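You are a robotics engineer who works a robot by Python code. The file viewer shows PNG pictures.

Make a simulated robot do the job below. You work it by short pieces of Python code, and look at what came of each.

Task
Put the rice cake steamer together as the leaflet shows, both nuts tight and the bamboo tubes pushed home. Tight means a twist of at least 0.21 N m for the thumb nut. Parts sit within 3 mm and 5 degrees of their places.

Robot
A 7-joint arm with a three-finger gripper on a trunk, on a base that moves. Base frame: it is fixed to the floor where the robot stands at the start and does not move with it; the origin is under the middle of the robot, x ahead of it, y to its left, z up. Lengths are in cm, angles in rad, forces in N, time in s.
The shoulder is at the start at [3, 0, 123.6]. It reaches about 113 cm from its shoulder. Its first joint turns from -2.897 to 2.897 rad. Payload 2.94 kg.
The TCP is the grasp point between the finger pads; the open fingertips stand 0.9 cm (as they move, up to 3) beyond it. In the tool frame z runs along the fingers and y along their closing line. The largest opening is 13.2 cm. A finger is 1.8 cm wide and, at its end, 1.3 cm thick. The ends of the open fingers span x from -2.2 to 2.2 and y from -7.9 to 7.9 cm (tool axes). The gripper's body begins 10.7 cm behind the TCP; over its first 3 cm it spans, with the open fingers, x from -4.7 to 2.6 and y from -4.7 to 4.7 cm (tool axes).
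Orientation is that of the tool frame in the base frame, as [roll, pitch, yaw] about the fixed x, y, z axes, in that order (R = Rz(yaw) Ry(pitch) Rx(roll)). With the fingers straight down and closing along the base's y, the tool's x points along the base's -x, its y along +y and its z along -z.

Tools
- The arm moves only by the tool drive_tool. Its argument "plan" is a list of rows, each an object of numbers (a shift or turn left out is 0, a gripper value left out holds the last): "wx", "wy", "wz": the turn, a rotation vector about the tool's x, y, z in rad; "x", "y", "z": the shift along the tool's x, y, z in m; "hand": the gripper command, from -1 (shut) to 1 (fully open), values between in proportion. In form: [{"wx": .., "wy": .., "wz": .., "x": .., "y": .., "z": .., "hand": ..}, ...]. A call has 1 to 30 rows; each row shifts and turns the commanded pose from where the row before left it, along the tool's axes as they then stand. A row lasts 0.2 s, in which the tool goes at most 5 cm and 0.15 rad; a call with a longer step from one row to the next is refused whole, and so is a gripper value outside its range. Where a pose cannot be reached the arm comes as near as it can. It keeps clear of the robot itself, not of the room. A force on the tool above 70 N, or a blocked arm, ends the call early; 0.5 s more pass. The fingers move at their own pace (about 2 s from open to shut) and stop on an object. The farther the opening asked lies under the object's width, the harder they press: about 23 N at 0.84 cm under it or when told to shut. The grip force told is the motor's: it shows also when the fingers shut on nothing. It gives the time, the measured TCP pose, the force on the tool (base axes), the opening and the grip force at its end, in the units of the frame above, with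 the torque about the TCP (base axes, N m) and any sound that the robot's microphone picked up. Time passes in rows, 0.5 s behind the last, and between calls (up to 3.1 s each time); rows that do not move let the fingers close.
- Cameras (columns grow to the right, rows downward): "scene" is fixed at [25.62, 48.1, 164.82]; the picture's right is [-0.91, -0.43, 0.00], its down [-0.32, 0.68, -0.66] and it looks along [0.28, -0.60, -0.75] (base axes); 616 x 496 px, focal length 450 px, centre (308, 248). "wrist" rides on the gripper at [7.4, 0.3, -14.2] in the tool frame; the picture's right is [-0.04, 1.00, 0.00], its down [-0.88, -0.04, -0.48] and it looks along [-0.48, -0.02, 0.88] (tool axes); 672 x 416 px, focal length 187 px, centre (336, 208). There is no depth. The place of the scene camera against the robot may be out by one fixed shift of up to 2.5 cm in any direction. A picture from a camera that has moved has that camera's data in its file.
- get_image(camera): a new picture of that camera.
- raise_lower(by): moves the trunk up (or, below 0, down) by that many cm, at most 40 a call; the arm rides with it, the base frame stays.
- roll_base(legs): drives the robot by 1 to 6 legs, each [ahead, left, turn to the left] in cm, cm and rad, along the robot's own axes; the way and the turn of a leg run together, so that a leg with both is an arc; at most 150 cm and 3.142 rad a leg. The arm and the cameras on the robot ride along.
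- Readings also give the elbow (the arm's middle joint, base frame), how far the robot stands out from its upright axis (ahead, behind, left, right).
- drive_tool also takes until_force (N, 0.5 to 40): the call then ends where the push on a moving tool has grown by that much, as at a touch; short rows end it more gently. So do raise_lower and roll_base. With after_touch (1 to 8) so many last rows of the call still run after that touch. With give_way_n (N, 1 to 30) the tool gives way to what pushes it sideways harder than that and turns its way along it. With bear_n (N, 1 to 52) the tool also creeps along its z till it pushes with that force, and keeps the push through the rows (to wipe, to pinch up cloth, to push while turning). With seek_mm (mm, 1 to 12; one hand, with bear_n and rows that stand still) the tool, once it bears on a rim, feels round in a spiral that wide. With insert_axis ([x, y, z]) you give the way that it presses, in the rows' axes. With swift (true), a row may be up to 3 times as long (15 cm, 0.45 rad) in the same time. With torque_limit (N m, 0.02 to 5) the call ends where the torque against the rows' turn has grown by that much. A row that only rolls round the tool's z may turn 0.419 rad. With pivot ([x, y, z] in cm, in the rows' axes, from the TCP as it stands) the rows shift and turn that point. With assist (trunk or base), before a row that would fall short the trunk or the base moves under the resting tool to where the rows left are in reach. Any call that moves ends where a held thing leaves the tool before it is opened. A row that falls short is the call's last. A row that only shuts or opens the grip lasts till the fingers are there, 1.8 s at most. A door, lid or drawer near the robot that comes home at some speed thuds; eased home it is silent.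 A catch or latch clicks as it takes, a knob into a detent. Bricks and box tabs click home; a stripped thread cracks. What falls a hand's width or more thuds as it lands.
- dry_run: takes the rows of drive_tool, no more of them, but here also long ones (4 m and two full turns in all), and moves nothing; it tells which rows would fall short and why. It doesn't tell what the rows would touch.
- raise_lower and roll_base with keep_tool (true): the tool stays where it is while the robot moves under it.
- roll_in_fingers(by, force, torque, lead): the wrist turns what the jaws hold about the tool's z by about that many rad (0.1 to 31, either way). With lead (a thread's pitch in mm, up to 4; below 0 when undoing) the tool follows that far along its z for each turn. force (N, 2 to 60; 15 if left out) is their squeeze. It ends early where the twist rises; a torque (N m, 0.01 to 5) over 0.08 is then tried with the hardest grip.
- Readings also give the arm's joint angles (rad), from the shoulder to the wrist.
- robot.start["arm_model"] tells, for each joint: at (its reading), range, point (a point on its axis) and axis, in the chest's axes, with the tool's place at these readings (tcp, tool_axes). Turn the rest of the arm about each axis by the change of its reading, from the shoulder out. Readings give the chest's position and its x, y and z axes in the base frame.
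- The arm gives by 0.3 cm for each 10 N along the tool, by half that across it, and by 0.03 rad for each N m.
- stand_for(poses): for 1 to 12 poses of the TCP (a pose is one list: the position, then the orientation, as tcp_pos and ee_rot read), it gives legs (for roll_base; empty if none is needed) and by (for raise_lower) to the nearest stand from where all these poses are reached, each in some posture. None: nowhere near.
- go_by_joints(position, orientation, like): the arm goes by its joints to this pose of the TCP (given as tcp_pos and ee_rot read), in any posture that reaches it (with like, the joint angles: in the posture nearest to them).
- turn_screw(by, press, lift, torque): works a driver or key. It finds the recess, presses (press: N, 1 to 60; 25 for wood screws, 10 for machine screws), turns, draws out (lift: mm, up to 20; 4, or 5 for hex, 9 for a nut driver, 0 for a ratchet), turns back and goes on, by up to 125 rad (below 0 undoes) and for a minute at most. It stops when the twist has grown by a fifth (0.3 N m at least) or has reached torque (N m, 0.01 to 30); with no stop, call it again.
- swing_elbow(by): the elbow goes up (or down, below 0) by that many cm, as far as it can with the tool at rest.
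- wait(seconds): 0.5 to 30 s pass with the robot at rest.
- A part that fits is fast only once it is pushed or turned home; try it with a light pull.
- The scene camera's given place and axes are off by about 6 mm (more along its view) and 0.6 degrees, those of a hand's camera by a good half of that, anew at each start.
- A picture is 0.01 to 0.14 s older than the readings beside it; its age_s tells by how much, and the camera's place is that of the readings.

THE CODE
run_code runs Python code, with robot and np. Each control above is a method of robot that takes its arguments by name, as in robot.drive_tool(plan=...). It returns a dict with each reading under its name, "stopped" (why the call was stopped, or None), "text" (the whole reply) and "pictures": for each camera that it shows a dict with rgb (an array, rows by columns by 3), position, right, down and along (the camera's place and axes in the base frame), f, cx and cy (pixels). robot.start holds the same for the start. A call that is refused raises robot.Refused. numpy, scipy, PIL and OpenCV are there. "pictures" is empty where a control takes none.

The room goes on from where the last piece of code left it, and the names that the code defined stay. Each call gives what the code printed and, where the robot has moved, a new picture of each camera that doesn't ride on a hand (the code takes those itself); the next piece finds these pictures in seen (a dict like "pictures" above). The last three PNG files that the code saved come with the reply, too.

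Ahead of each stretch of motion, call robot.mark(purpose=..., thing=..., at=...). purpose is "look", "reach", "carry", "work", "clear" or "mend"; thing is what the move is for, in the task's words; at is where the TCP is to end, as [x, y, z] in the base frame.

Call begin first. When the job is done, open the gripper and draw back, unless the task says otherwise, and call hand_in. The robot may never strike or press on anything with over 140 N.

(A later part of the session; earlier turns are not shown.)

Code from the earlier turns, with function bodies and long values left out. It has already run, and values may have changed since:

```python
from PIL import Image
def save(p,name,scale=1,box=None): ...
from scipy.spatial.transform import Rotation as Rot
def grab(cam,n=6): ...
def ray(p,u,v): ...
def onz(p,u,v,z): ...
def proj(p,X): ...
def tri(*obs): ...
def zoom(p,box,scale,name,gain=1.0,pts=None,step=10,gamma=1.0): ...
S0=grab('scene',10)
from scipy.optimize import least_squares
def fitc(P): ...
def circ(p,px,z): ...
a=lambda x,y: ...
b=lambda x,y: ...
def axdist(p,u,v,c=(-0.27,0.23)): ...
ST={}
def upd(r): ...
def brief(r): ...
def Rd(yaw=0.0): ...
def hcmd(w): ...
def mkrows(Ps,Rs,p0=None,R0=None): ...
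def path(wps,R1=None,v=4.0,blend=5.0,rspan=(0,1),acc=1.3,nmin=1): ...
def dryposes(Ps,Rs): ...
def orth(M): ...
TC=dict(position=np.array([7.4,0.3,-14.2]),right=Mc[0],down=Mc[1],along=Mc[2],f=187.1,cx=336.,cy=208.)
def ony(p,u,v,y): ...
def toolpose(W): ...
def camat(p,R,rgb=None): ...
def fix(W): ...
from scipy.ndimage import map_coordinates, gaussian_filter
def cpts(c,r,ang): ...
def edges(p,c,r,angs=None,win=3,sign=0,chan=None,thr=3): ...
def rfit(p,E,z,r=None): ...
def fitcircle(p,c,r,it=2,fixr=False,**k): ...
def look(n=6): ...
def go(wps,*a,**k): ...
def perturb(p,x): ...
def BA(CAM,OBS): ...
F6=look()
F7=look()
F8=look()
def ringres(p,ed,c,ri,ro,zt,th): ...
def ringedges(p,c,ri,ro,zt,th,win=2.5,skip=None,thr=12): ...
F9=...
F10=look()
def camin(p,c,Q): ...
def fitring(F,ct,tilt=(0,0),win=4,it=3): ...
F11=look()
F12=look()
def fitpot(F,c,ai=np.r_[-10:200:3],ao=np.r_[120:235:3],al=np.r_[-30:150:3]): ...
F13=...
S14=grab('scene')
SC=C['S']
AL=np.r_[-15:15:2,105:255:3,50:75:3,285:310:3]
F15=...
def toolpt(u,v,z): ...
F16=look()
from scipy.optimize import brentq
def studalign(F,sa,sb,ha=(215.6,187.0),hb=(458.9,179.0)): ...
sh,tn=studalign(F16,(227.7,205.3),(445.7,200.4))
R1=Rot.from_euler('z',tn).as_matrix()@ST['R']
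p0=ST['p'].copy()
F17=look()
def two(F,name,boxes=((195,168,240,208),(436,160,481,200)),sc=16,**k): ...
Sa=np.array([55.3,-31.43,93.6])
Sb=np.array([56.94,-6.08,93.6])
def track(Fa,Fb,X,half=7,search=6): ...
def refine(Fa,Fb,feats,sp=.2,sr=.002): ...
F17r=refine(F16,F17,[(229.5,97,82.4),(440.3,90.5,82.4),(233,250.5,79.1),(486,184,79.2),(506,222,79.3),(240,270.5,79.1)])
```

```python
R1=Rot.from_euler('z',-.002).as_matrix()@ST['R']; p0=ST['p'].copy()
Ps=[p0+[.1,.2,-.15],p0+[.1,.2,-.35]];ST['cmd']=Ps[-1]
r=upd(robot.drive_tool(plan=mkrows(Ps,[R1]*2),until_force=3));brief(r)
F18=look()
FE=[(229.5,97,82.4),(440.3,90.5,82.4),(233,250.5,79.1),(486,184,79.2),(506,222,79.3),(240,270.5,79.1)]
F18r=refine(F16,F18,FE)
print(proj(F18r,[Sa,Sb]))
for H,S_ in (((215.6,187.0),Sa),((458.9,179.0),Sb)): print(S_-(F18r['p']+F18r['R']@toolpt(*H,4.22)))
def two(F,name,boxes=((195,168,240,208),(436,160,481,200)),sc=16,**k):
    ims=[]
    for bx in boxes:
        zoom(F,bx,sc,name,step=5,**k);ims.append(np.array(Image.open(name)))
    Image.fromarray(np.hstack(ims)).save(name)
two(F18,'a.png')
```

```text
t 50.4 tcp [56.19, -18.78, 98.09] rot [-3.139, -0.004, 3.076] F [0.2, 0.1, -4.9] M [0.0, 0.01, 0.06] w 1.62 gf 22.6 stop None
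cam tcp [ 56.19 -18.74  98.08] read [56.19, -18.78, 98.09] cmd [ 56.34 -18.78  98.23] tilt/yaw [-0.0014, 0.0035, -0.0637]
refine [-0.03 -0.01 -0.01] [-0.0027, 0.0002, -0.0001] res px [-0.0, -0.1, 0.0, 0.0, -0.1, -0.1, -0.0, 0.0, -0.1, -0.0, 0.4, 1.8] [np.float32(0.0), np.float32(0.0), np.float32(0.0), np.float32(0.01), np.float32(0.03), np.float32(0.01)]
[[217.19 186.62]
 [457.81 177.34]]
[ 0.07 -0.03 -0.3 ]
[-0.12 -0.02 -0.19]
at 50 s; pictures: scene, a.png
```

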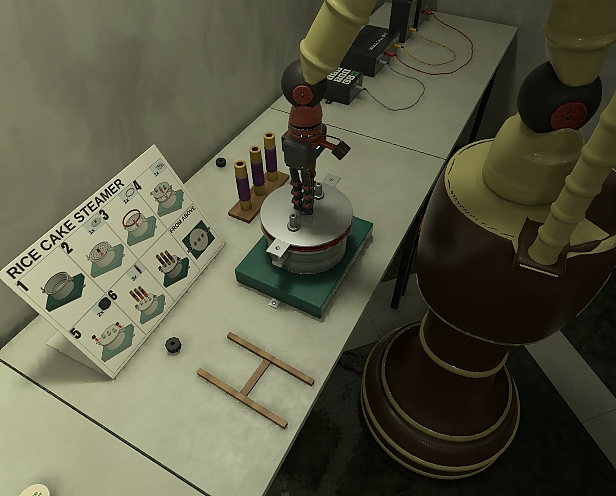

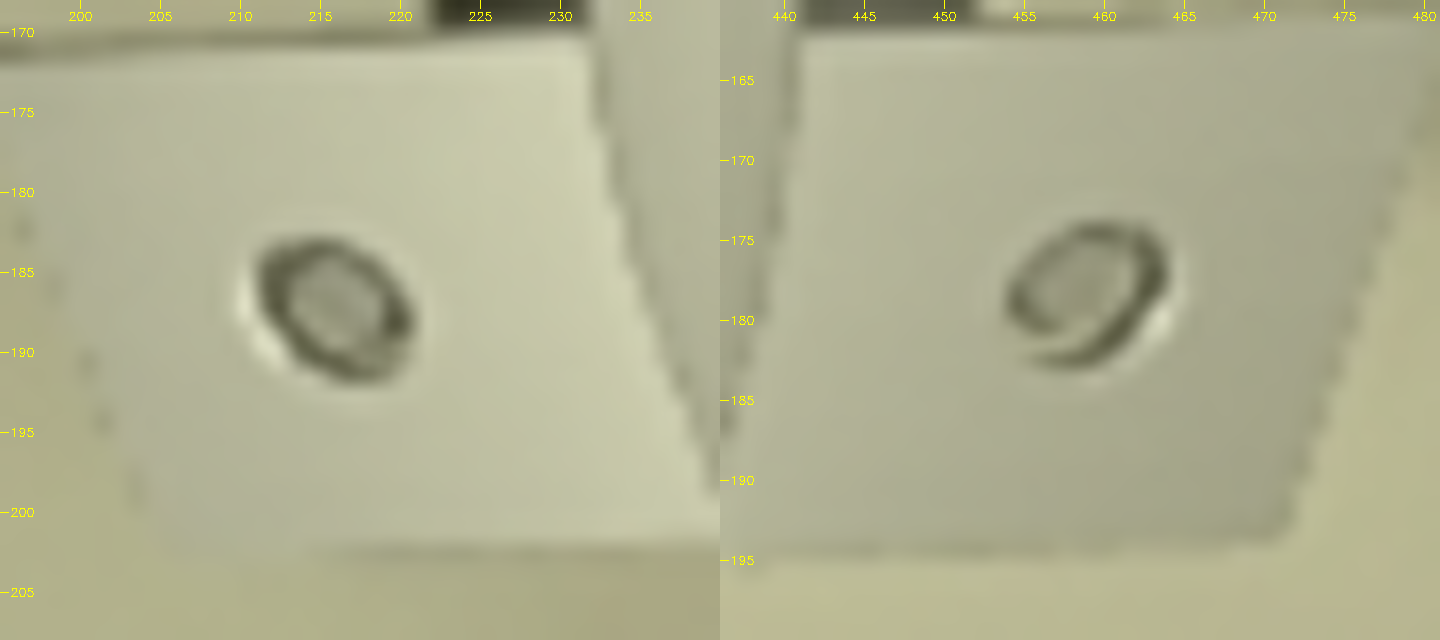

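```python
p0=ST['p'].copy();Ps=[p0-[0,0,z] for z in np.arange(.2,2.1,.2)];ST['cmd']=Ps[-1]
r=upd(robot.drive_tool(plan=mkrows(Ps,[ST['R']]*len(Ps)),until_force=6));brief(r)
F19=look()
zoom(F19,(170,30,510,300),4,'w.png',gamma=.9)
two(F19,'a.png',boxes=((185,168,240,218),(436,160,491,210)),sc=13)
```

```text
t 52.8 tcp [56.16, -18.75, 96.83] rot [-3.141, -0.004, 3.076] F [0.2, 1.3, -4.1] M [0.06, 0.05, -0.03] w 1.58 gf 22.7 stop stopped in row 9: the force on the tool changed by as much as was asked; the commanded pose now lies on the row's line, as far along as the tool got
cam tcp [ 56.27 -18.7   96.71] read [56.16, -18.75, 96.83] cmd [ 56.19 -18.74  96.08] tilt/yaw [-0.0001, 0.0025, -0.0659]
at 53 s; pictures: scene, w.png, a.png
```

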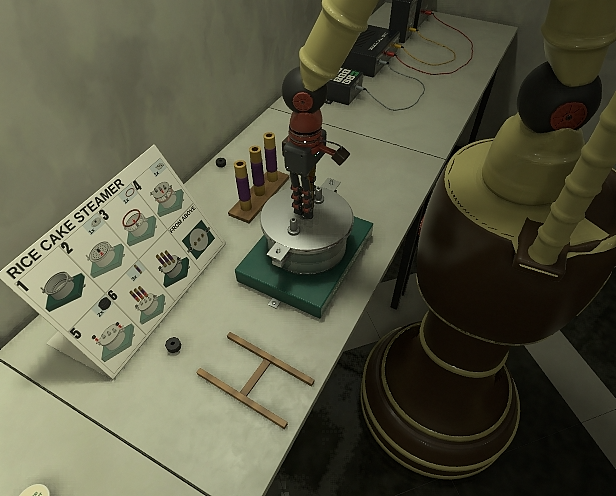

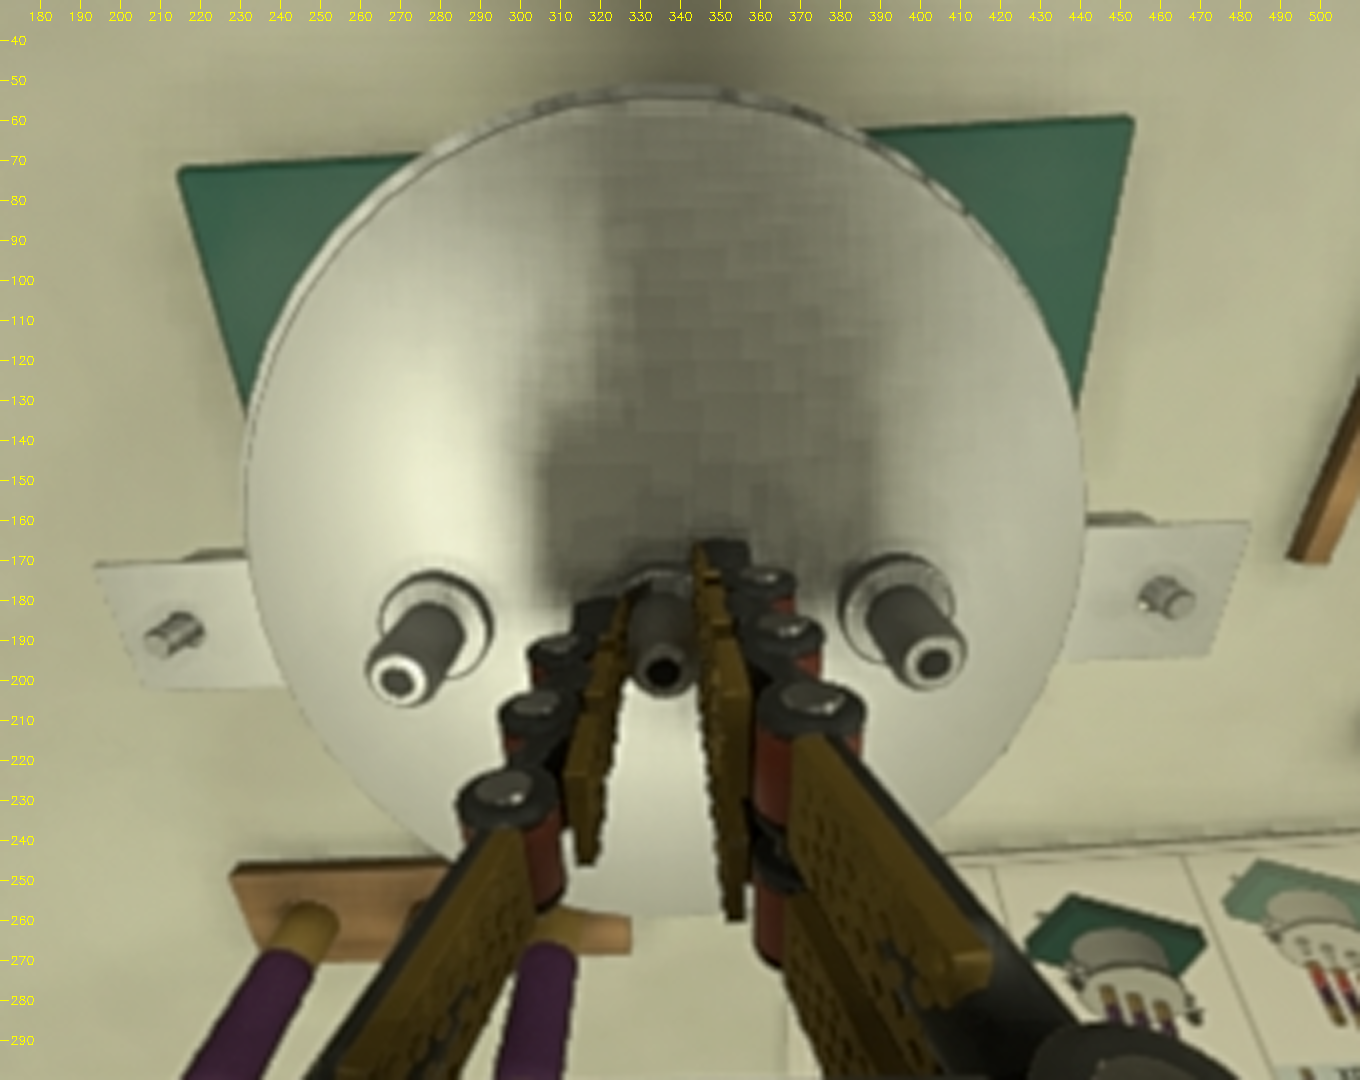

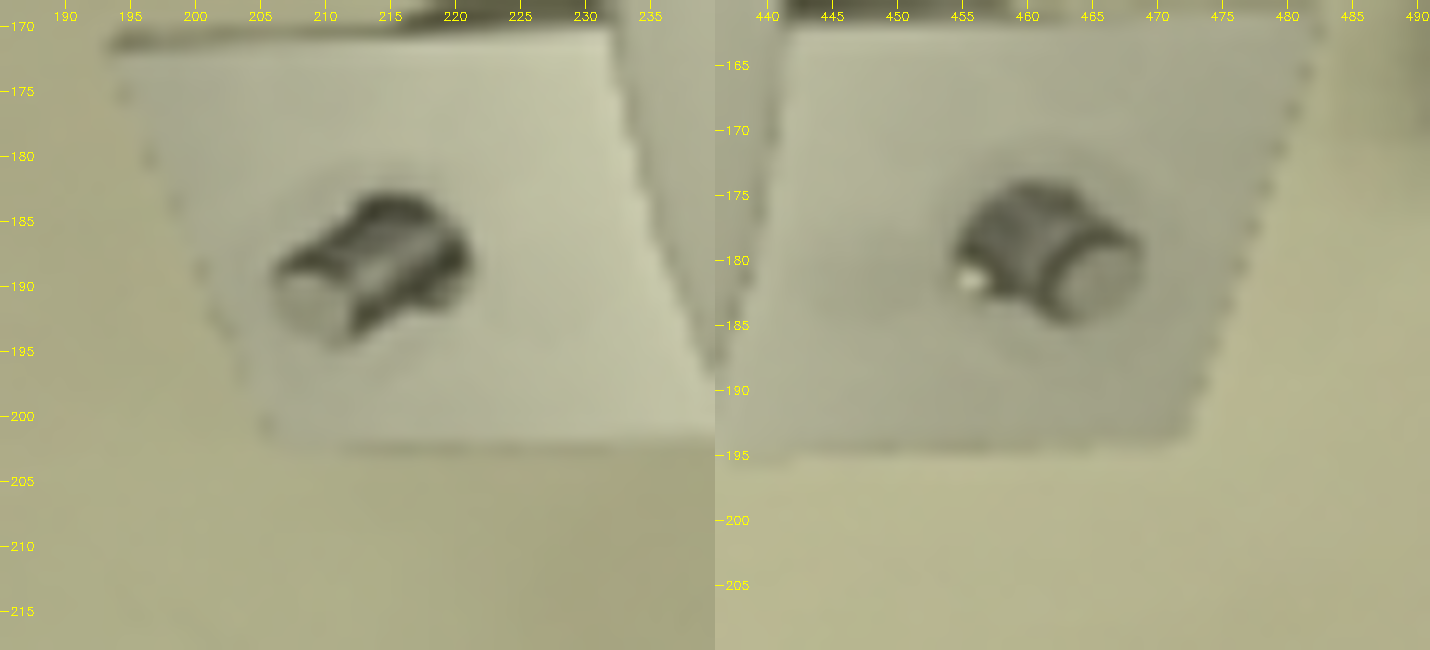

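```python
ci,ri,e,n,Ei=fitcircle(SC if False else {**SC,'rgb':S0['rgb']},[56.25,-18.7,91.95],9.03,win=2,sign=1,it=3);print('S inner',ci,ri,e,n)
SC14={**SC,'rgb':S14['rgb']}
G=(0,.6,.4)
for z in (92.35,92.5):
    co,ro,e,n,Eo=fitcircle(SC14,[56.25,-18.7,z],10.3,win=1.8,sign=1,it=3,chan=G);print('S ring outer',co,ro,e,n)
    c2,r2,e,n,E2=fitcircle(SC14,[56.25,-18.7,z],9.17,win=1.8,sign=-1,it=3,chan=G,angs=np.r_[-20:160:3]);print('S ring inner',c2,r2,e,n)
co,ro,e,n,Eo=fitcircle(F13,[56.35,-18.6,92.4],10.3,win=2.5,sign=1,it=3,chan=G,thr=15);print('F13 ring outer',co,ro,e,n)
co,ro,e,n,Eo=fitcircle(F13,[56.35,-18.6,92.12],10.89,win=2,sign=0,it=3,angs=np.r_[80:240:3]);print('F13 pot outer',co,ro,e,n)
zoom(S0,(255,180,360,260),12,'a.png');zoom(S14,(255,180,360,260),12,'b.png')
zoom(F13,(480,25,590,270),5,'w.png')
```

```text
S inner [ 56.26 -18.66  91.95] 9.054951728529508 0.022 90
S ring outer [ 56.25 -18.7   92.35] 10.513818728681182 0.048 88
S ring inner [ 56.32 -18.4   92.35] 9.024074012129772 0.053 57
S ring outer [ 56.19 -18.56  92.5 ] 10.492074650113437 0.048 88
S ring inner [ 56.26 -18.26  92.5 ] 9.005089346066772 0.053 57
F13 ring outer [ 56.51 -18.55  92.4 ] 10.38380535852932 0.029 66
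F13 pot outer [ 56.44 -18.75  92.12] 10.932200593698179 0.01 54
at 53 s; pictures: a.png, b.png, w.png
```

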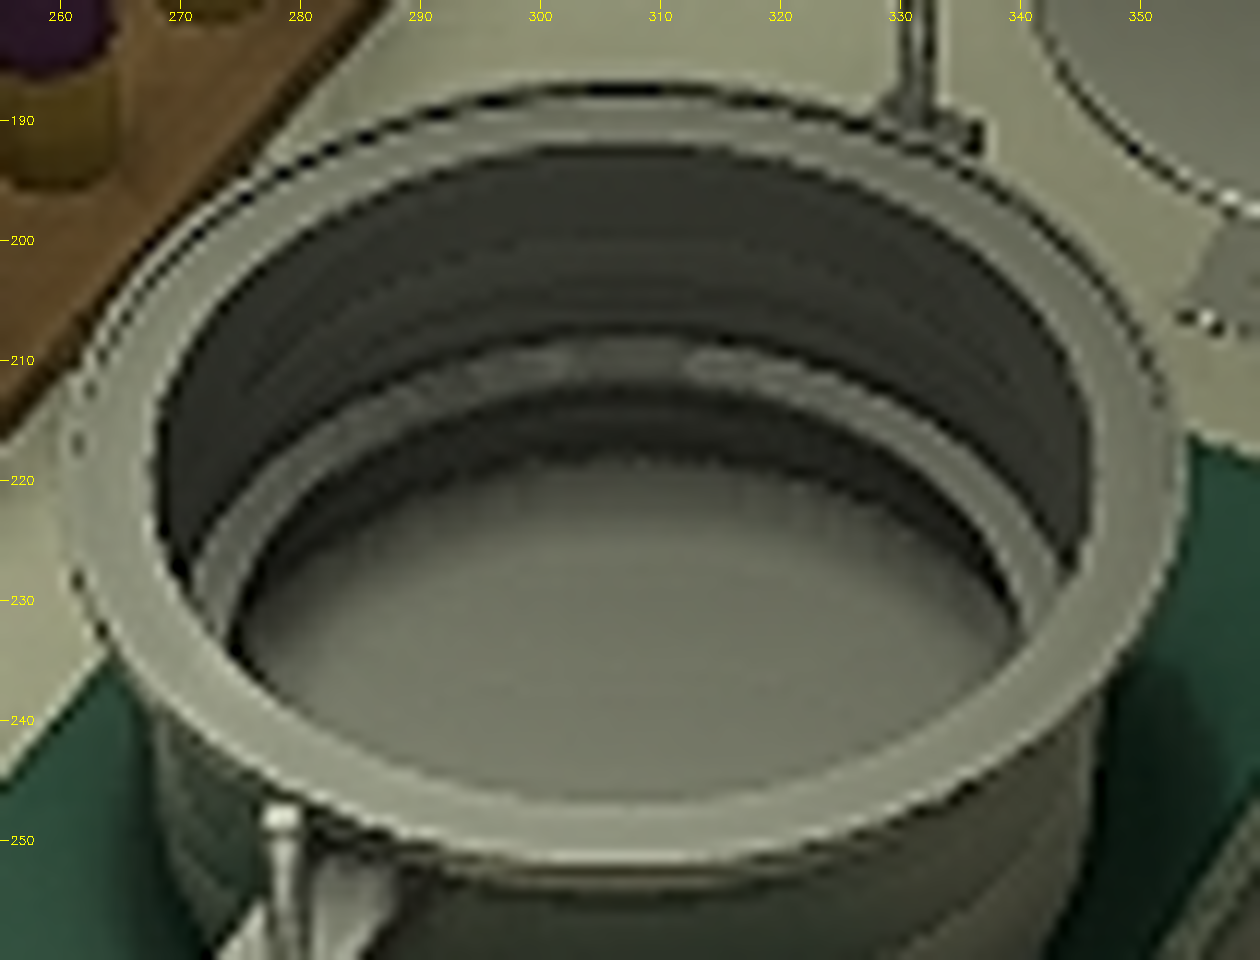

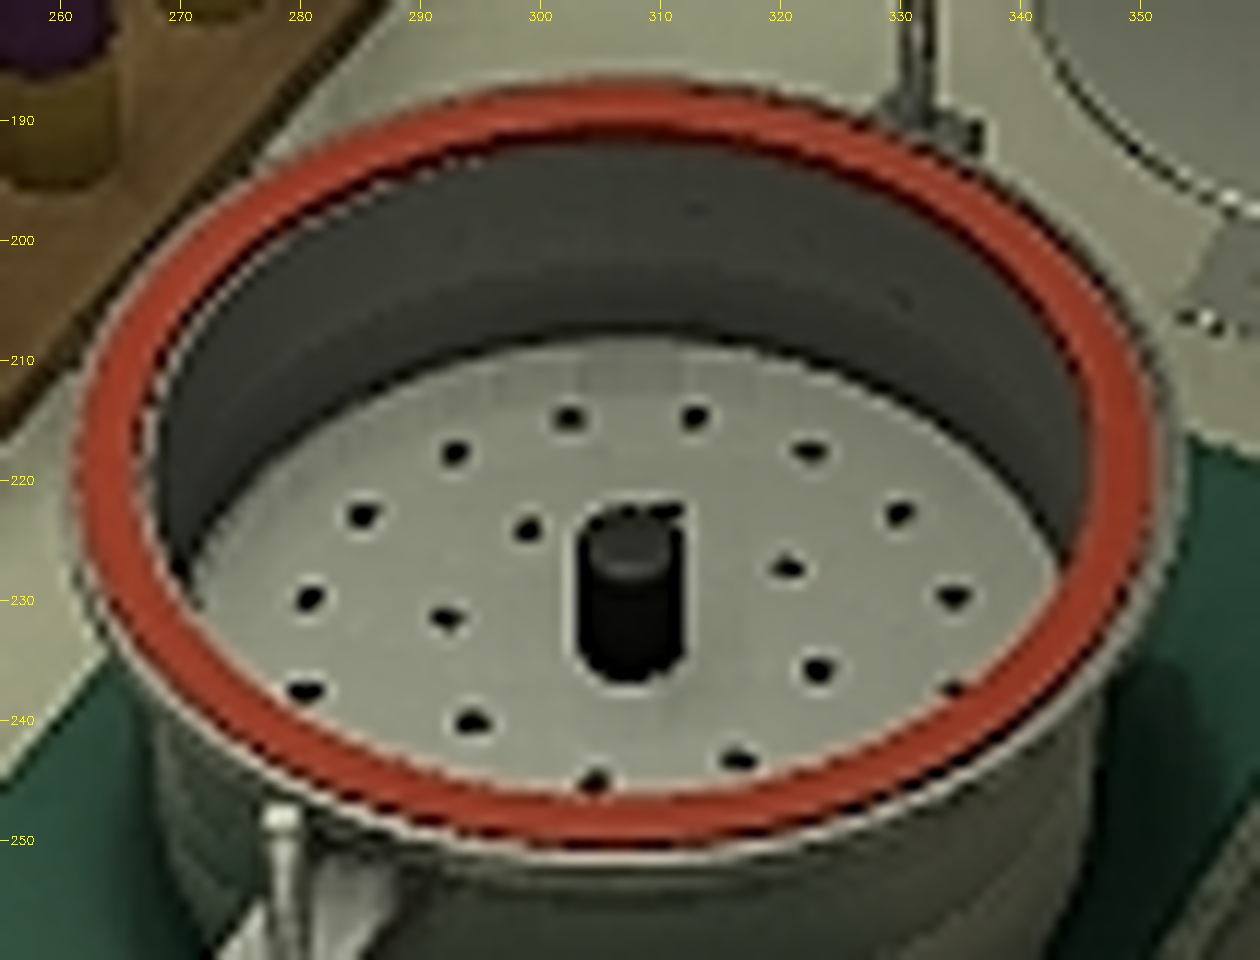

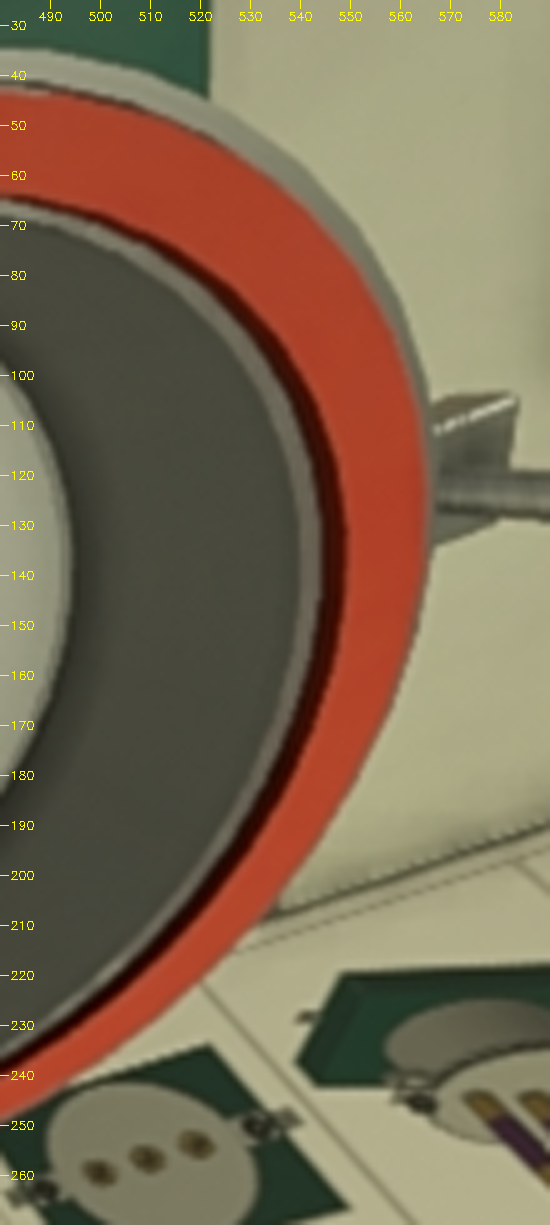

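```python
def rededges(F,cam,ri=9.17,ro=10.3):
    "edges of the bright red top face"
    im=F['rgb'].astype(float); out=[]
    cam=dict(cam);cam['rgb']=F['rgb']
    for which,r_,sg in (('o',ro,-1),('i',ri,1)):
        E=edges(cam,[0,0,0],r_,angs=np.arange(0,360,2.),win=3.5,sign=sg,chan=(1,-1,0),thr=9)
        out+=[(which,*e) for e in E]
    return out
def fitred(F,x,rad=None,mask=None):
    cam=lambda x:camin(F,x[:3],Rot.from_rotvec([x[3],x[4],0]).as_matrix())
    for it in range(2):
        ed=rededges(F,cam(x))
        if mask: ed=[e for e in ed if mask(e)]
        def f(x):
            c_=cam(x);rr=rad if rad is not None else x[5:7]
            return np.array([np.linalg.norm(onz(c_,u,v,0)[:2])-(rr[1] if w=='o' else rr[0]) for w,u,v in ed])
        s=least_squares(f,x,loss='cauchy',f_scale=.04);x=s.x
    print(x[:3],x[3:5].round(4).tolist(),x[5:],'tool',F['R'].T@(x[:3]-F['p']),np.median(abs(s.fun)).round(3),len(ed));return x,ed
mask=lambda e: not(e[1]<415 and e[2]>225) and not(e[0]=='i' and e[1]<360 and e[2]>160)
for F in (F9,F10,F11,F12,F13):
    print(np.round(Rot.from_matrix(F['R']@Rd().T).as_rotvec(),4).tolist())
    x,ed=fitred(F,np.r_[F['p']+F['R']@np.array([.15,9.65,2.42]),0,0],rad=(9.17,10.3),mask=mask)
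def fitpot5(F,c):
    x=np.r_[c,0,0]
    for it in range(2):
        cam=lambda x:camin(F,x[:3],Rot.from_rotvec([x[3],x[4],0]).as_matrix())
        c_=cam(x)
        Ei=edges(c_,[0,0,0],9.03,angs=np.r_[-10:170:2],win=1.6,sign=1,thr=3)
        Eo=edges(c_,[0,0,.15],10.89,angs=np.r_[100:240:2],win=2,sign=0,thr=8)
        El=edges(c_,[0,0,-5.65],9.1,angs=np.r_[-30:150:2],win=2,sign=-1,thr=8)
        def f(x): 
            c_=cam(x);return np.concatenate([[np.linalg.norm(onz(c_,u,v,dz)[:2])-rr for u,v in E] for E,dz,rr in ((Ei,0,9.03),(Eo,.15,10.89),(El,-5.65,9.1))])
        s=least_squares(f,x,loss='cauchy',f_scale=.03);x=s.x
    print('pot',x[:3],x[3:].round(4).tolist(),np.median(abs(s.fun)).round(3),len(Ei),len(Eo),len(El));return x
for F in (F12,F13): fitpot5(F,np.array([56.3,-18.65,91.95]))
zoom(F13,(310,20,580,280),5,'w.png',pts=[e[1:] for e in ed])
d=np.abs(F13['rgb'].astype(int)-F11['rgb'].astype(int)).clip(0,255).astype(np.uint8)
ov=np.dstack([F11['rgb'][...,0].astype(int)-F11['rgb'][...,1],F13['rgb'][...,0].astype(int)-F13['rgb'][...,1],F13['rgb'][...,0].astype(int)-F13['rgb'][...,1]]).clip(0,120)*2
zoom(ov.astype(np.uint8),(310,20,580,280),5,'a.png')
```

```text
[-0.0056, -0.0019, -0.355]
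[52.1  15.43 79.47] [0.007, -0.0013] [] tool [0.14 9.64 2.44] 0.013 253
[-0.0042, 0.0001, -0.3559]
[52.24 15.71 84.6 ] [0.0112, -0.0035] [] tool [0.16 9.65 2.51] 0.02 244
[-0.0039, -0.0041, -0.4385]
[ 55.97 -18.86  93.06] [0.0123, -0.0098] [] tool [0.17 9.64 2.48] 0.019 269
[-0.0137, 0.009, -0.4441]
[ 56.43 -18.68  92.53] [0.0086, 0.0078] [] tool [0.17 9.63 2.47] 0.02 271
[-0.0162, 0.0074, -0.4459]
[ 56.39 -18.61  92.36] [0.0156, -0.0064] [] tool [0.16 9.68 2.62] 0.017 272
pot [ 56.29 -18.65  91.97] [0.0078, -0.0015] 0.016 73 68 90
pot [ 56.35 -18.66  91.9 ] [0.0031, -0.008] 0.017 90 68 90
at 53 s; pictures: w.png, a.png
```

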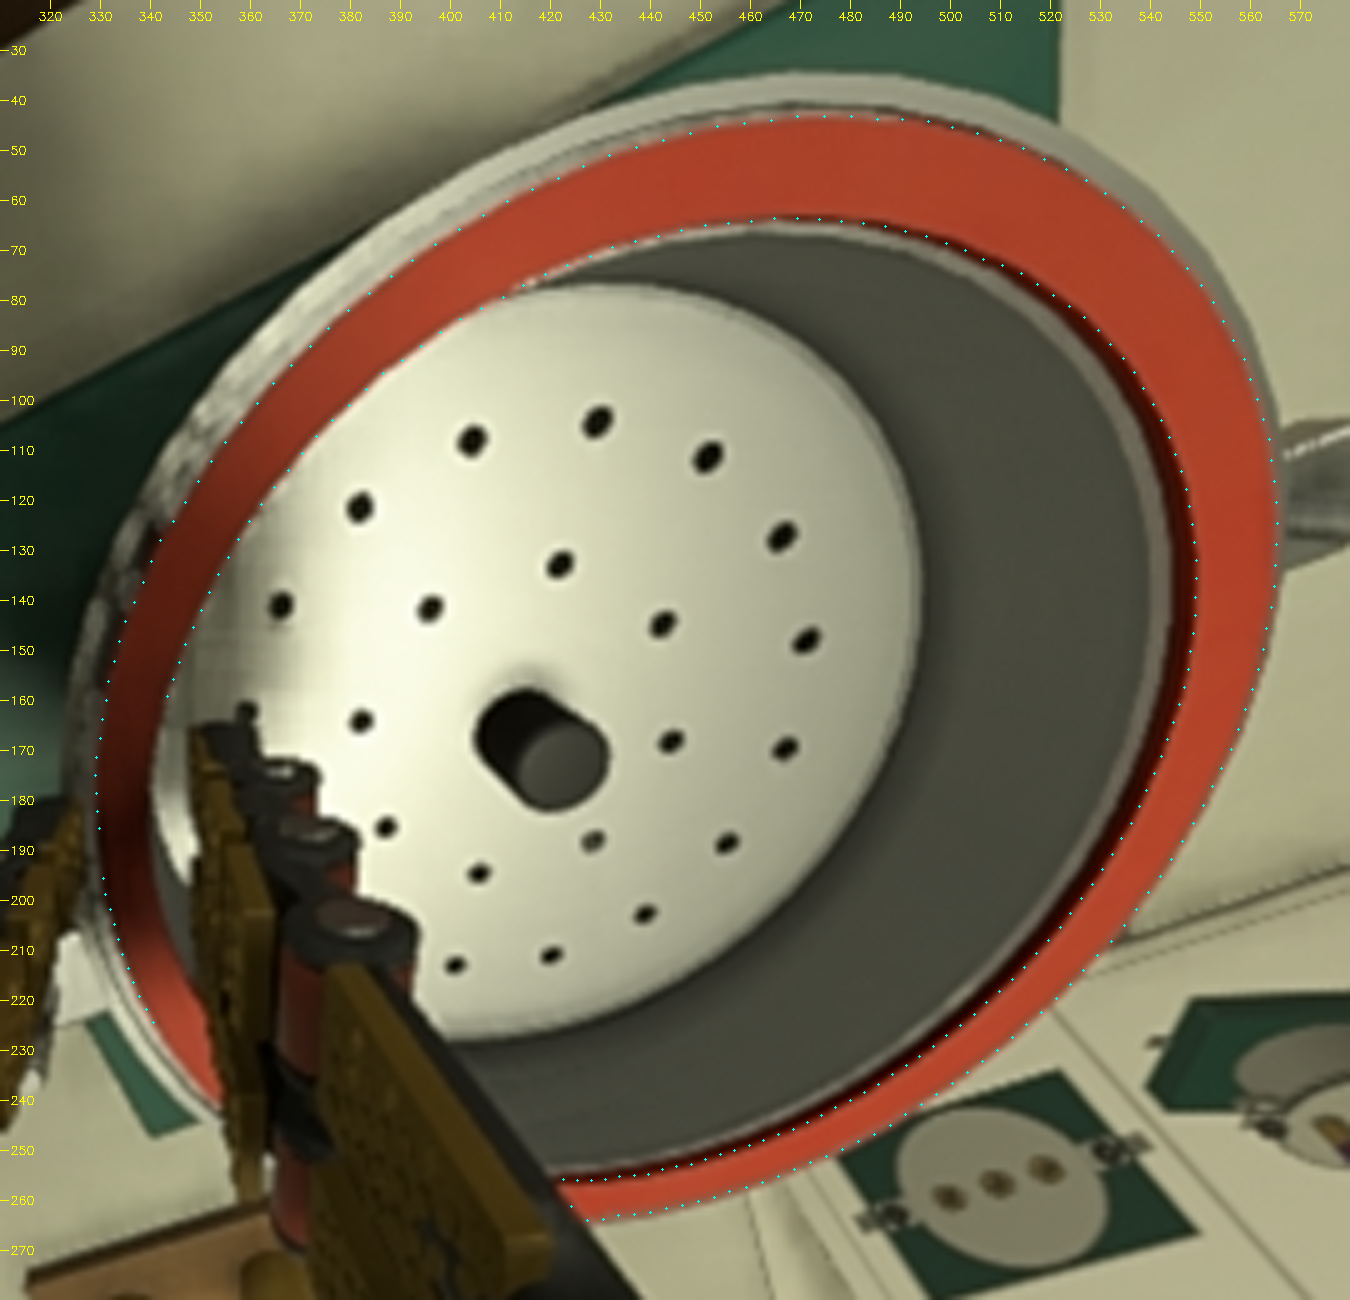

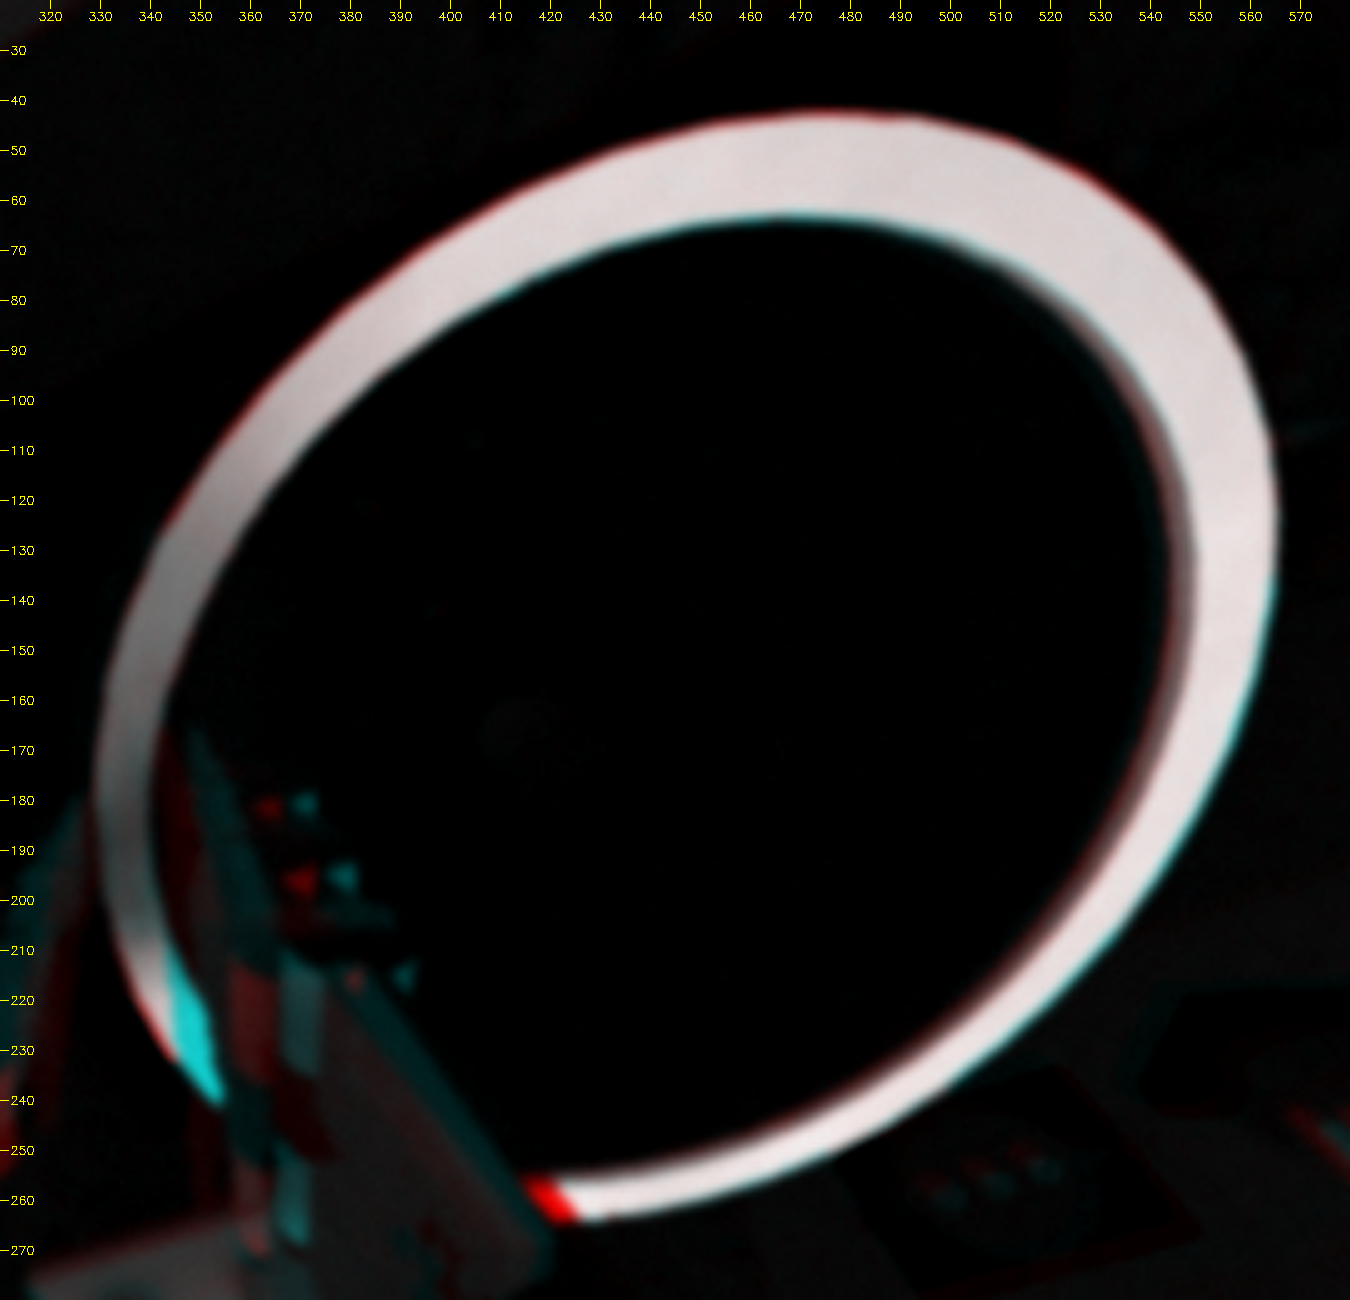

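```python
import matplotlib; matplotlib.use('Agg'); import matplotlib.pyplot as plt
fig,ax=plt.subplots(2,2,figsize=(14,9))
for k,(u0,u1) in enumerate(((255,273),(341,359))):
    for S_,ls in ((S0,'--'),(S14,'-')):
        pr=S_['rgb'][217:220,u0:u1].astype(float).mean(0)
        for ch,col in enumerate('rgb'): ax[0,k].plot(np.arange(u0,u1)+.5,pr[:,ch],col+ls,marker='.')
    ax[0,k].grid();ax[0,k].set_xticks(range(u0,u1))
for k,(v0,v1) in enumerate(((182,197),(242,258))):
    for S_,ls in ((S0,'--'),(S14,'-')):
        pr=S_['rgb'][v0:v1,306:310].astype(float).mean(1)
        for ch,col in enumerate('rgb'): ax[1,k].plot(np.arange(v0,v1)+.5,pr[:,ch],col+ls,marker='.')
    ax[1,k].grid();ax[1,k].set_xticks(range(v0,v1))
plt.tight_layout();plt.savefig('a.png',dpi=95)
for nm,z,rr in (('pot in',91.95,9.05),('lip in top',92.12,10.53),('lip out',92.12,10.89),('ring in',92.35,9.17),('ring out',92.35,10.3),('ring out bot',91.95,10.3)):
    q=proj(SC,cpts([56.26,-18.66,z],rr,np.radians(np.arange(360))));print(nm,q.min(0),q.max(0))
zoom(F7,(170,120,290,290),7,'w.png')
```

```text
Traceback (most recent call last):
  File "code43", line 2, in <module>
    import matplotlib; matplotlib.use('Agg'); import matplotlib.pyplot as plt
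    ^^^^^^^^^^^^^^^^^
ModuleNotFoundError: No module named 'matplotlib'
at 53 s; pictures: none, as the robot has not moved
```

```python
for u0,u1 in ((256,272),(342,358)):
    print('u   ',*['%5.1f'%(u+.5) for u in range(u0,u1)])
    for nm,S_ in (('S0',S0),('S14',S14)):
        pr=S_['rgb'][217:220,u0:u1].astype(float).mean(0)
        for ch in (0,1): print('%-3s'%nm+'RG'[ch],*['%5.0f'%v for v in pr[:,ch]])
for v0,v1 in ((182,197),(242,258)):
    print('v   ',*['%5.1f'%(u+.5) for u in range(v0,v1)])
    for nm,S_ in (('S0',S0),('S14',S14)):
        pr=S_['rgb'][v0:v1,306:310].astype(float).mean(1)
        for ch in (0,1): print('%-3s'%nm+'RG'[ch],*['%5.0f'%v for v in pr[:,ch]])
for nm,z,rr in (('pot in',91.95,9.05),('lip in top',92.12,10.53),('lip out',92.12,10.89),('ring in',92.35,9.17),('ring out',92.35,10.3),('ring out bot',91.95,10.3)):
    q=proj(SC,cpts([56.26,-18.66,z],rr,np.radians(np.arange(360))));print(nm,q.min(0),q.max(0))
zoom(F7,(170,120,290,290),7,'w.png')
```

```text
u    256.5 257.5 258.5 259.5 260.5 261.5 262.5 263.5 264.5 265.5 266.5 267.5 268.5 269.5 270.5 271.5
S0 R   127   123   127   122   143   120   133   133   137   137   146   109    23    40    40    41
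S0 G   128   124   128   123   145   123   136   135   140   140   148   112    25    42    42    42
S14R   128   123   127   128   137   128   145   156   154   144   107    98    39    46    45    46
S14G   129   124   128   127   119    78    64    62    61    70    68    88    39    48    47    48
u    342.5 343.5 344.5 345.5 346.5 347.5 348.5 349.5 350.5 351.5 352.5 353.5 354.5 355.5 356.5 357.5
S0 R    51    52    53    46   109   115   112   111   106   108    95   114    29    34    46    42
S0 G    53    53    55    48   111   117   114   113   109   111    99   124    48    58    69    64
S14R    54    55    61    74   126   139   143   142   122   124    91   100    31    33    45    41
S14G    56    57    59    52    67    56    54    56    57    93    86   109    51    57    68    62
v    182.5 183.5 184.5 185.5 186.5 187.5 188.5 189.5 190.5 191.5 192.5 193.5 194.5 195.5 196.5
S0 R   141   140   139   147   131     2   119   107   113   113    39    54    50    51    50
S0 G   143   143   142   149   134     4   121   110   115   114    40    55    52    52    52
S14R   141   140   139   153   118   122   146   152    82    53    59    59    56    56    57
S14G   144   142   142   151    91    57    58    68    20    19    48    59    57    58    59
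v    242.5 243.5 244.5 245.5 246.5 247.5 248.5 249.5 250.5 251.5 252.5 253.5 254.5 255.5 256.5 257.5
S0 R   118   119   120   120   114   150   145   142   146   172    58    89    48    36    52    49
S0 G   121   122   124   122   117   154   149   146   150   174    58    89    51    41    57    55
S14R   145   145   151   179   138   139   150   153    45   195    50    76    46    38    52    49
S14G   148   148   151   161    84    58    62    78     4   182    51    80    51    43    58    56
pot in [267.63 191.8 ] [346.23 247.16]
lip in top [261.12 187.28] [352.74 251.78]
lip out [259.54 186.32] [354.32 253.04]
ring in [266.97 190.23] [346.85 246.35]
ring out [262.03 187.18] [351.8  250.27]
ring out bot [262.18 188.42] [351.69 251.49]
at 53 s; pictures: w.png
```

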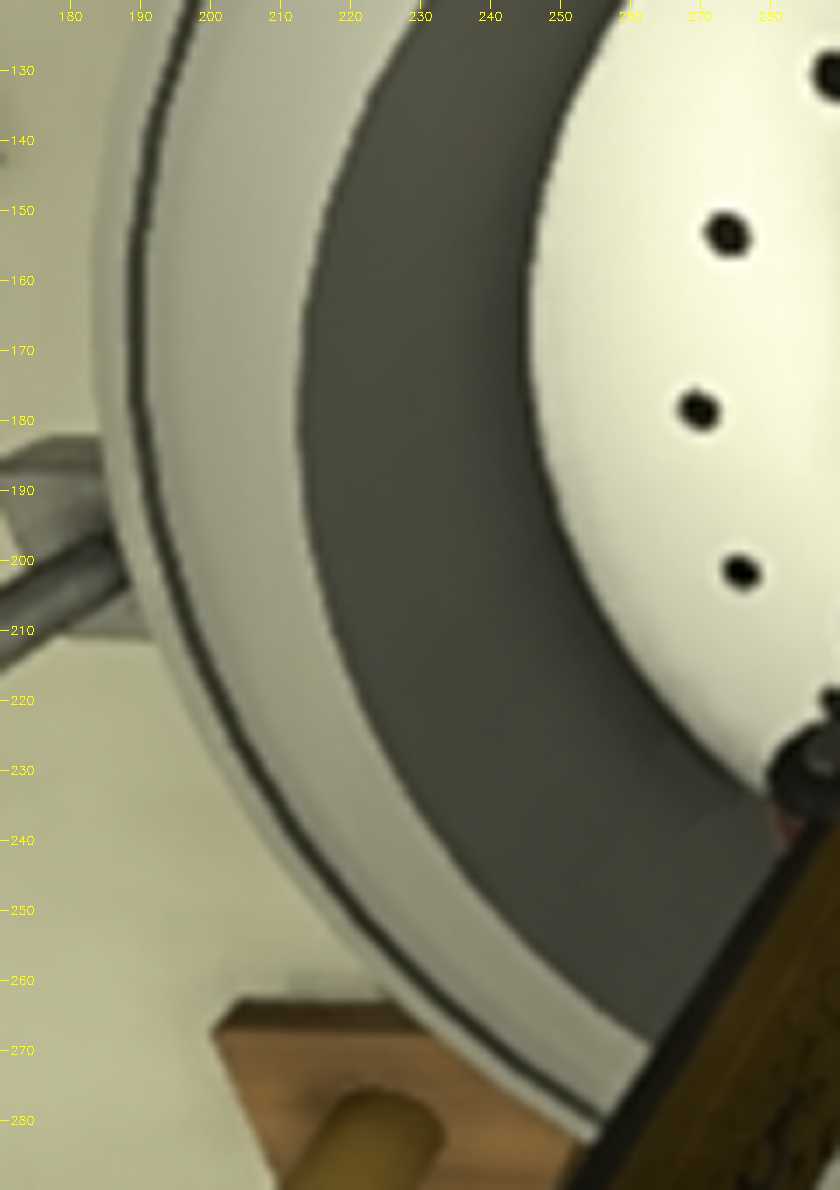

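```python
S19=grab('scene',10);zoom(S19,(255,180,360,270),12,'a.png')
im=S19['rgb'].astype(float);red=np.clip((im[...,0]-im[...,1]+4)*8,0,255).astype(np.uint8)
zoom(np.dstack([red]*3),(255,180,360,270),8,'b.png')
def fit5(F,x,rr,angs,win=2,sign=0,thr=3,chan=None):
    for it in range(2):
        cam=lambda x:camin(F,x[:3],Rot.from_rotvec([x[3],x[4],0]).as_matrix())
        E=edges(cam(x),[0,0,0],rr,angs=angs,win=win,sign=sign,thr=thr,chan=chan)
        f=lambda x:np.array([np.linalg.norm(onz(cam(x),u,v,0)[:2])-rr for u,v in E])
        s=least_squares(f,x,loss='cauchy',f_scale=.03);x=s.x
    return x,np.median(abs(s.fun)).round(3),E
for F in (F15,F16,F17,F18,F19):
    x,e,E=fit5(F,np.r_[F['p']+F['R']@[0,.03,4.22],0,0],10.57,AL)
    print(x[:3],x[3:].round(4).tolist(),e,np.round(Rot.from_matrix(F['R']@Rd().T).as_rotvec(),4).tolist())
# nozzle tops and tab corners, tracked between pictures, give the lid's turn in the hand
feat={'n1':(269.3,200.3,.8),'n2':(335.8,198,.8),'n3':(403,196,.8),'t1':(196,172,4.22),'t2':(478,163,4.22),'t3':(207,200,4.22),'t4':(470,192,4.22),'c1':(280,176,3.6),'c3':(393,173,3.6)}
for nm,F in (('16',F16),('18',F18),('19',F19)):
    A={**TC,'rgb':F15['rgb'] if nm=='16' else F16['rgb']};B={**TC,'rgb':F['rgb']}
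    print(nm,{k:(track(A,B,toolpt(u,v,z),half=6,search=2)[0]-[u,v]).round(2).tolist() for k,(u,v,z) in feat.items()})
```

```text
[ 50.73 -55.62  78.21] [-0.0064, 0.0028] 0.012 [0.0046, 0.0017, -0.0005]
[ 53.31 -18.49  94.65] [0.0101, -0.0002] 0.023 [-0.0013, 0.0002, -0.0474]
[ 56.27 -18.93  94.39] [-0.0011, -0.0002] 0.023 [-0.0025, 0.0002, -0.0548]
[ 56.19 -18.69  93.89] [0.0022, 0.0006] 0.02 [-0.0014, 0.0035, -0.0637]
[ 56.3  -18.62  92.53] [0.0081, 0.0024] 0.031 [-0.0001, 0.0025, -0.0659]
16 {'n1': [-0.06, 0.66], 'n2': [0.41, 0.35], 'n3': [-0.11, -0.26], 't1': [-3.25, 0.1], 't2': [-6.2, 1.07], 't3': [-3.05, 6.43], 't4': [-3.18, -3.5], 'c1': [0.98, 2.02], 'c3': [0.07, -0.4]}
18 {'n1': [0.01, 0.12], 'n2': [-0.07, 0.08], 'n3': [0.02, -0.16], 't1': [0.08, 0.67], 't2': [4.93, -1.41], 't3': [1.12, 1.08], 't4': [-0.18, -0.66], 'c1': [0.03, 0.09], 'c3': [0.14, -0.19]}
19 {'n1': [0.03, -0.01], 'n2': [-0.2, -0.07], 'n3': [0.01, -0.15], 't1': [1.75, 0.32], 't2': [-3.09, -0.02], 't3': [3.41, 1.18], 't4': [0.22, -0.33], 'c1': [0.26, 0.05], 'c3': [0.4, -0.18]}
at 53 s; pictures: a.png, b.png
```

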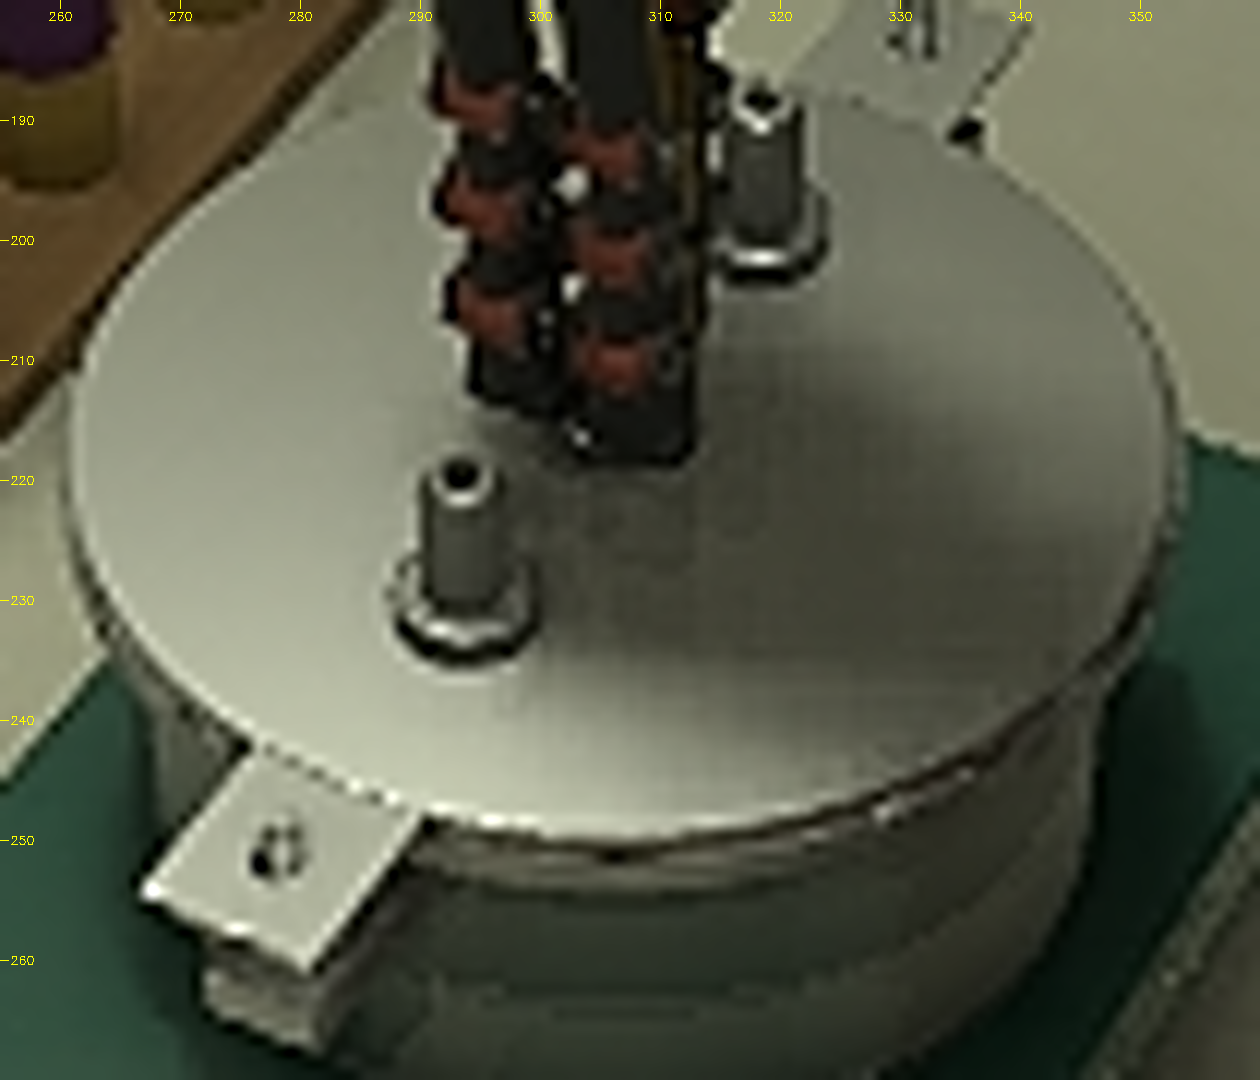

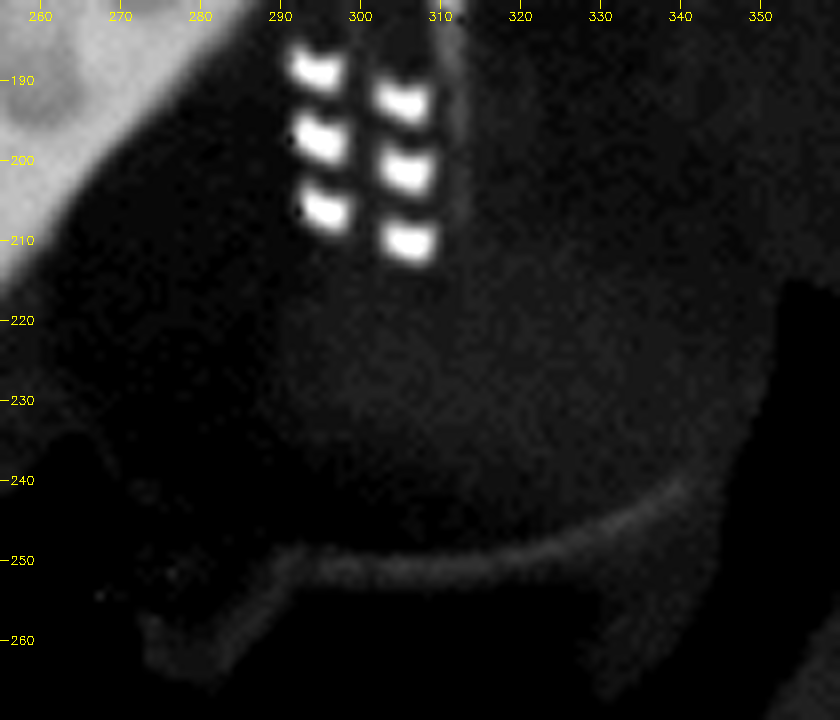

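```python
for yaw in (-.4,-.6,-.8,-1.0):
    for zt in (86,82):
        cam=camat(np.array([71.85,16.4,zt]),Rd(yaw))
        q=proj(cam,cpts([56.25,-18.7,92.3],10.6,np.radians([0,30,60,90,120,150])));print(yaw,zt,q.round().tolist())
zoom(F11,(555,100,625,150),16,'a.png');zoom(F10,(425,250,470,290),18,'b.png',gamma=.5)
print(tri((F10,446.9,273.8),(F6,517.7,225.4),(SC,*b(160,372)),(F8,453.3,282.3)))
```

```text
-0.4 86 [[-79.0, 351.0], [-73.0, 325.0], [-132.0, 275.0], [-293.0, 191.0], [-583.0, 82.0], [-892.0, 10.0]]
-0.4 82 [[-202.0, 423.0], [-215.0, 401.0], [-348.0, 352.0], [-730.0, 250.0], [-1633.0, 54.0], [-2847.0, -144.0]]
-0.6 86 [[19.0, 385.0], [18.0, 364.0], [-31.0, 328.0], [-143.0, 279.0], [-305.0, 234.0], [-438.0, 221.0]]
-0.6 82 [[-56.0, 451.0], [-69.0, 434.0], [-157.0, 404.0], [-358.0, 357.0], [-668.0, 306.0], [-904.0, 290.0]]
-0.8 86 [[96.0, 407.0], [91.0, 389.0], [48.0, 362.0], [-37.0, 333.0], [-142.0, 312.0], [-215.0, 315.0]]
-0.8 82 [[48.0, 467.0], [35.0, 454.0], [-32.0, 433.0], [-161.0, 408.0], [-321.0, 390.0], [-418.0, 392.0]]
-1.0 86 [[161.0, 422.0], [152.0, 406.0], [113.0, 386.0], [45.0, 367.0], [-30.0, 359.0], [-75.0, 366.0]]
-1.0 82 [[130.0, 477.0], [115.0, 466.0], [61.0, 451.0], [-33.0, 437.0], [-134.0, 430.0], [-185.0, 436.0]]
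(array([71.56, 16.64, 79.77]), [array([0.3, 0.7]), array([-0.6, -0.2]), array([0.4, 1.2]), array([0.1, 1.2])])
at 53 s; pictures: a.png, b.png
```

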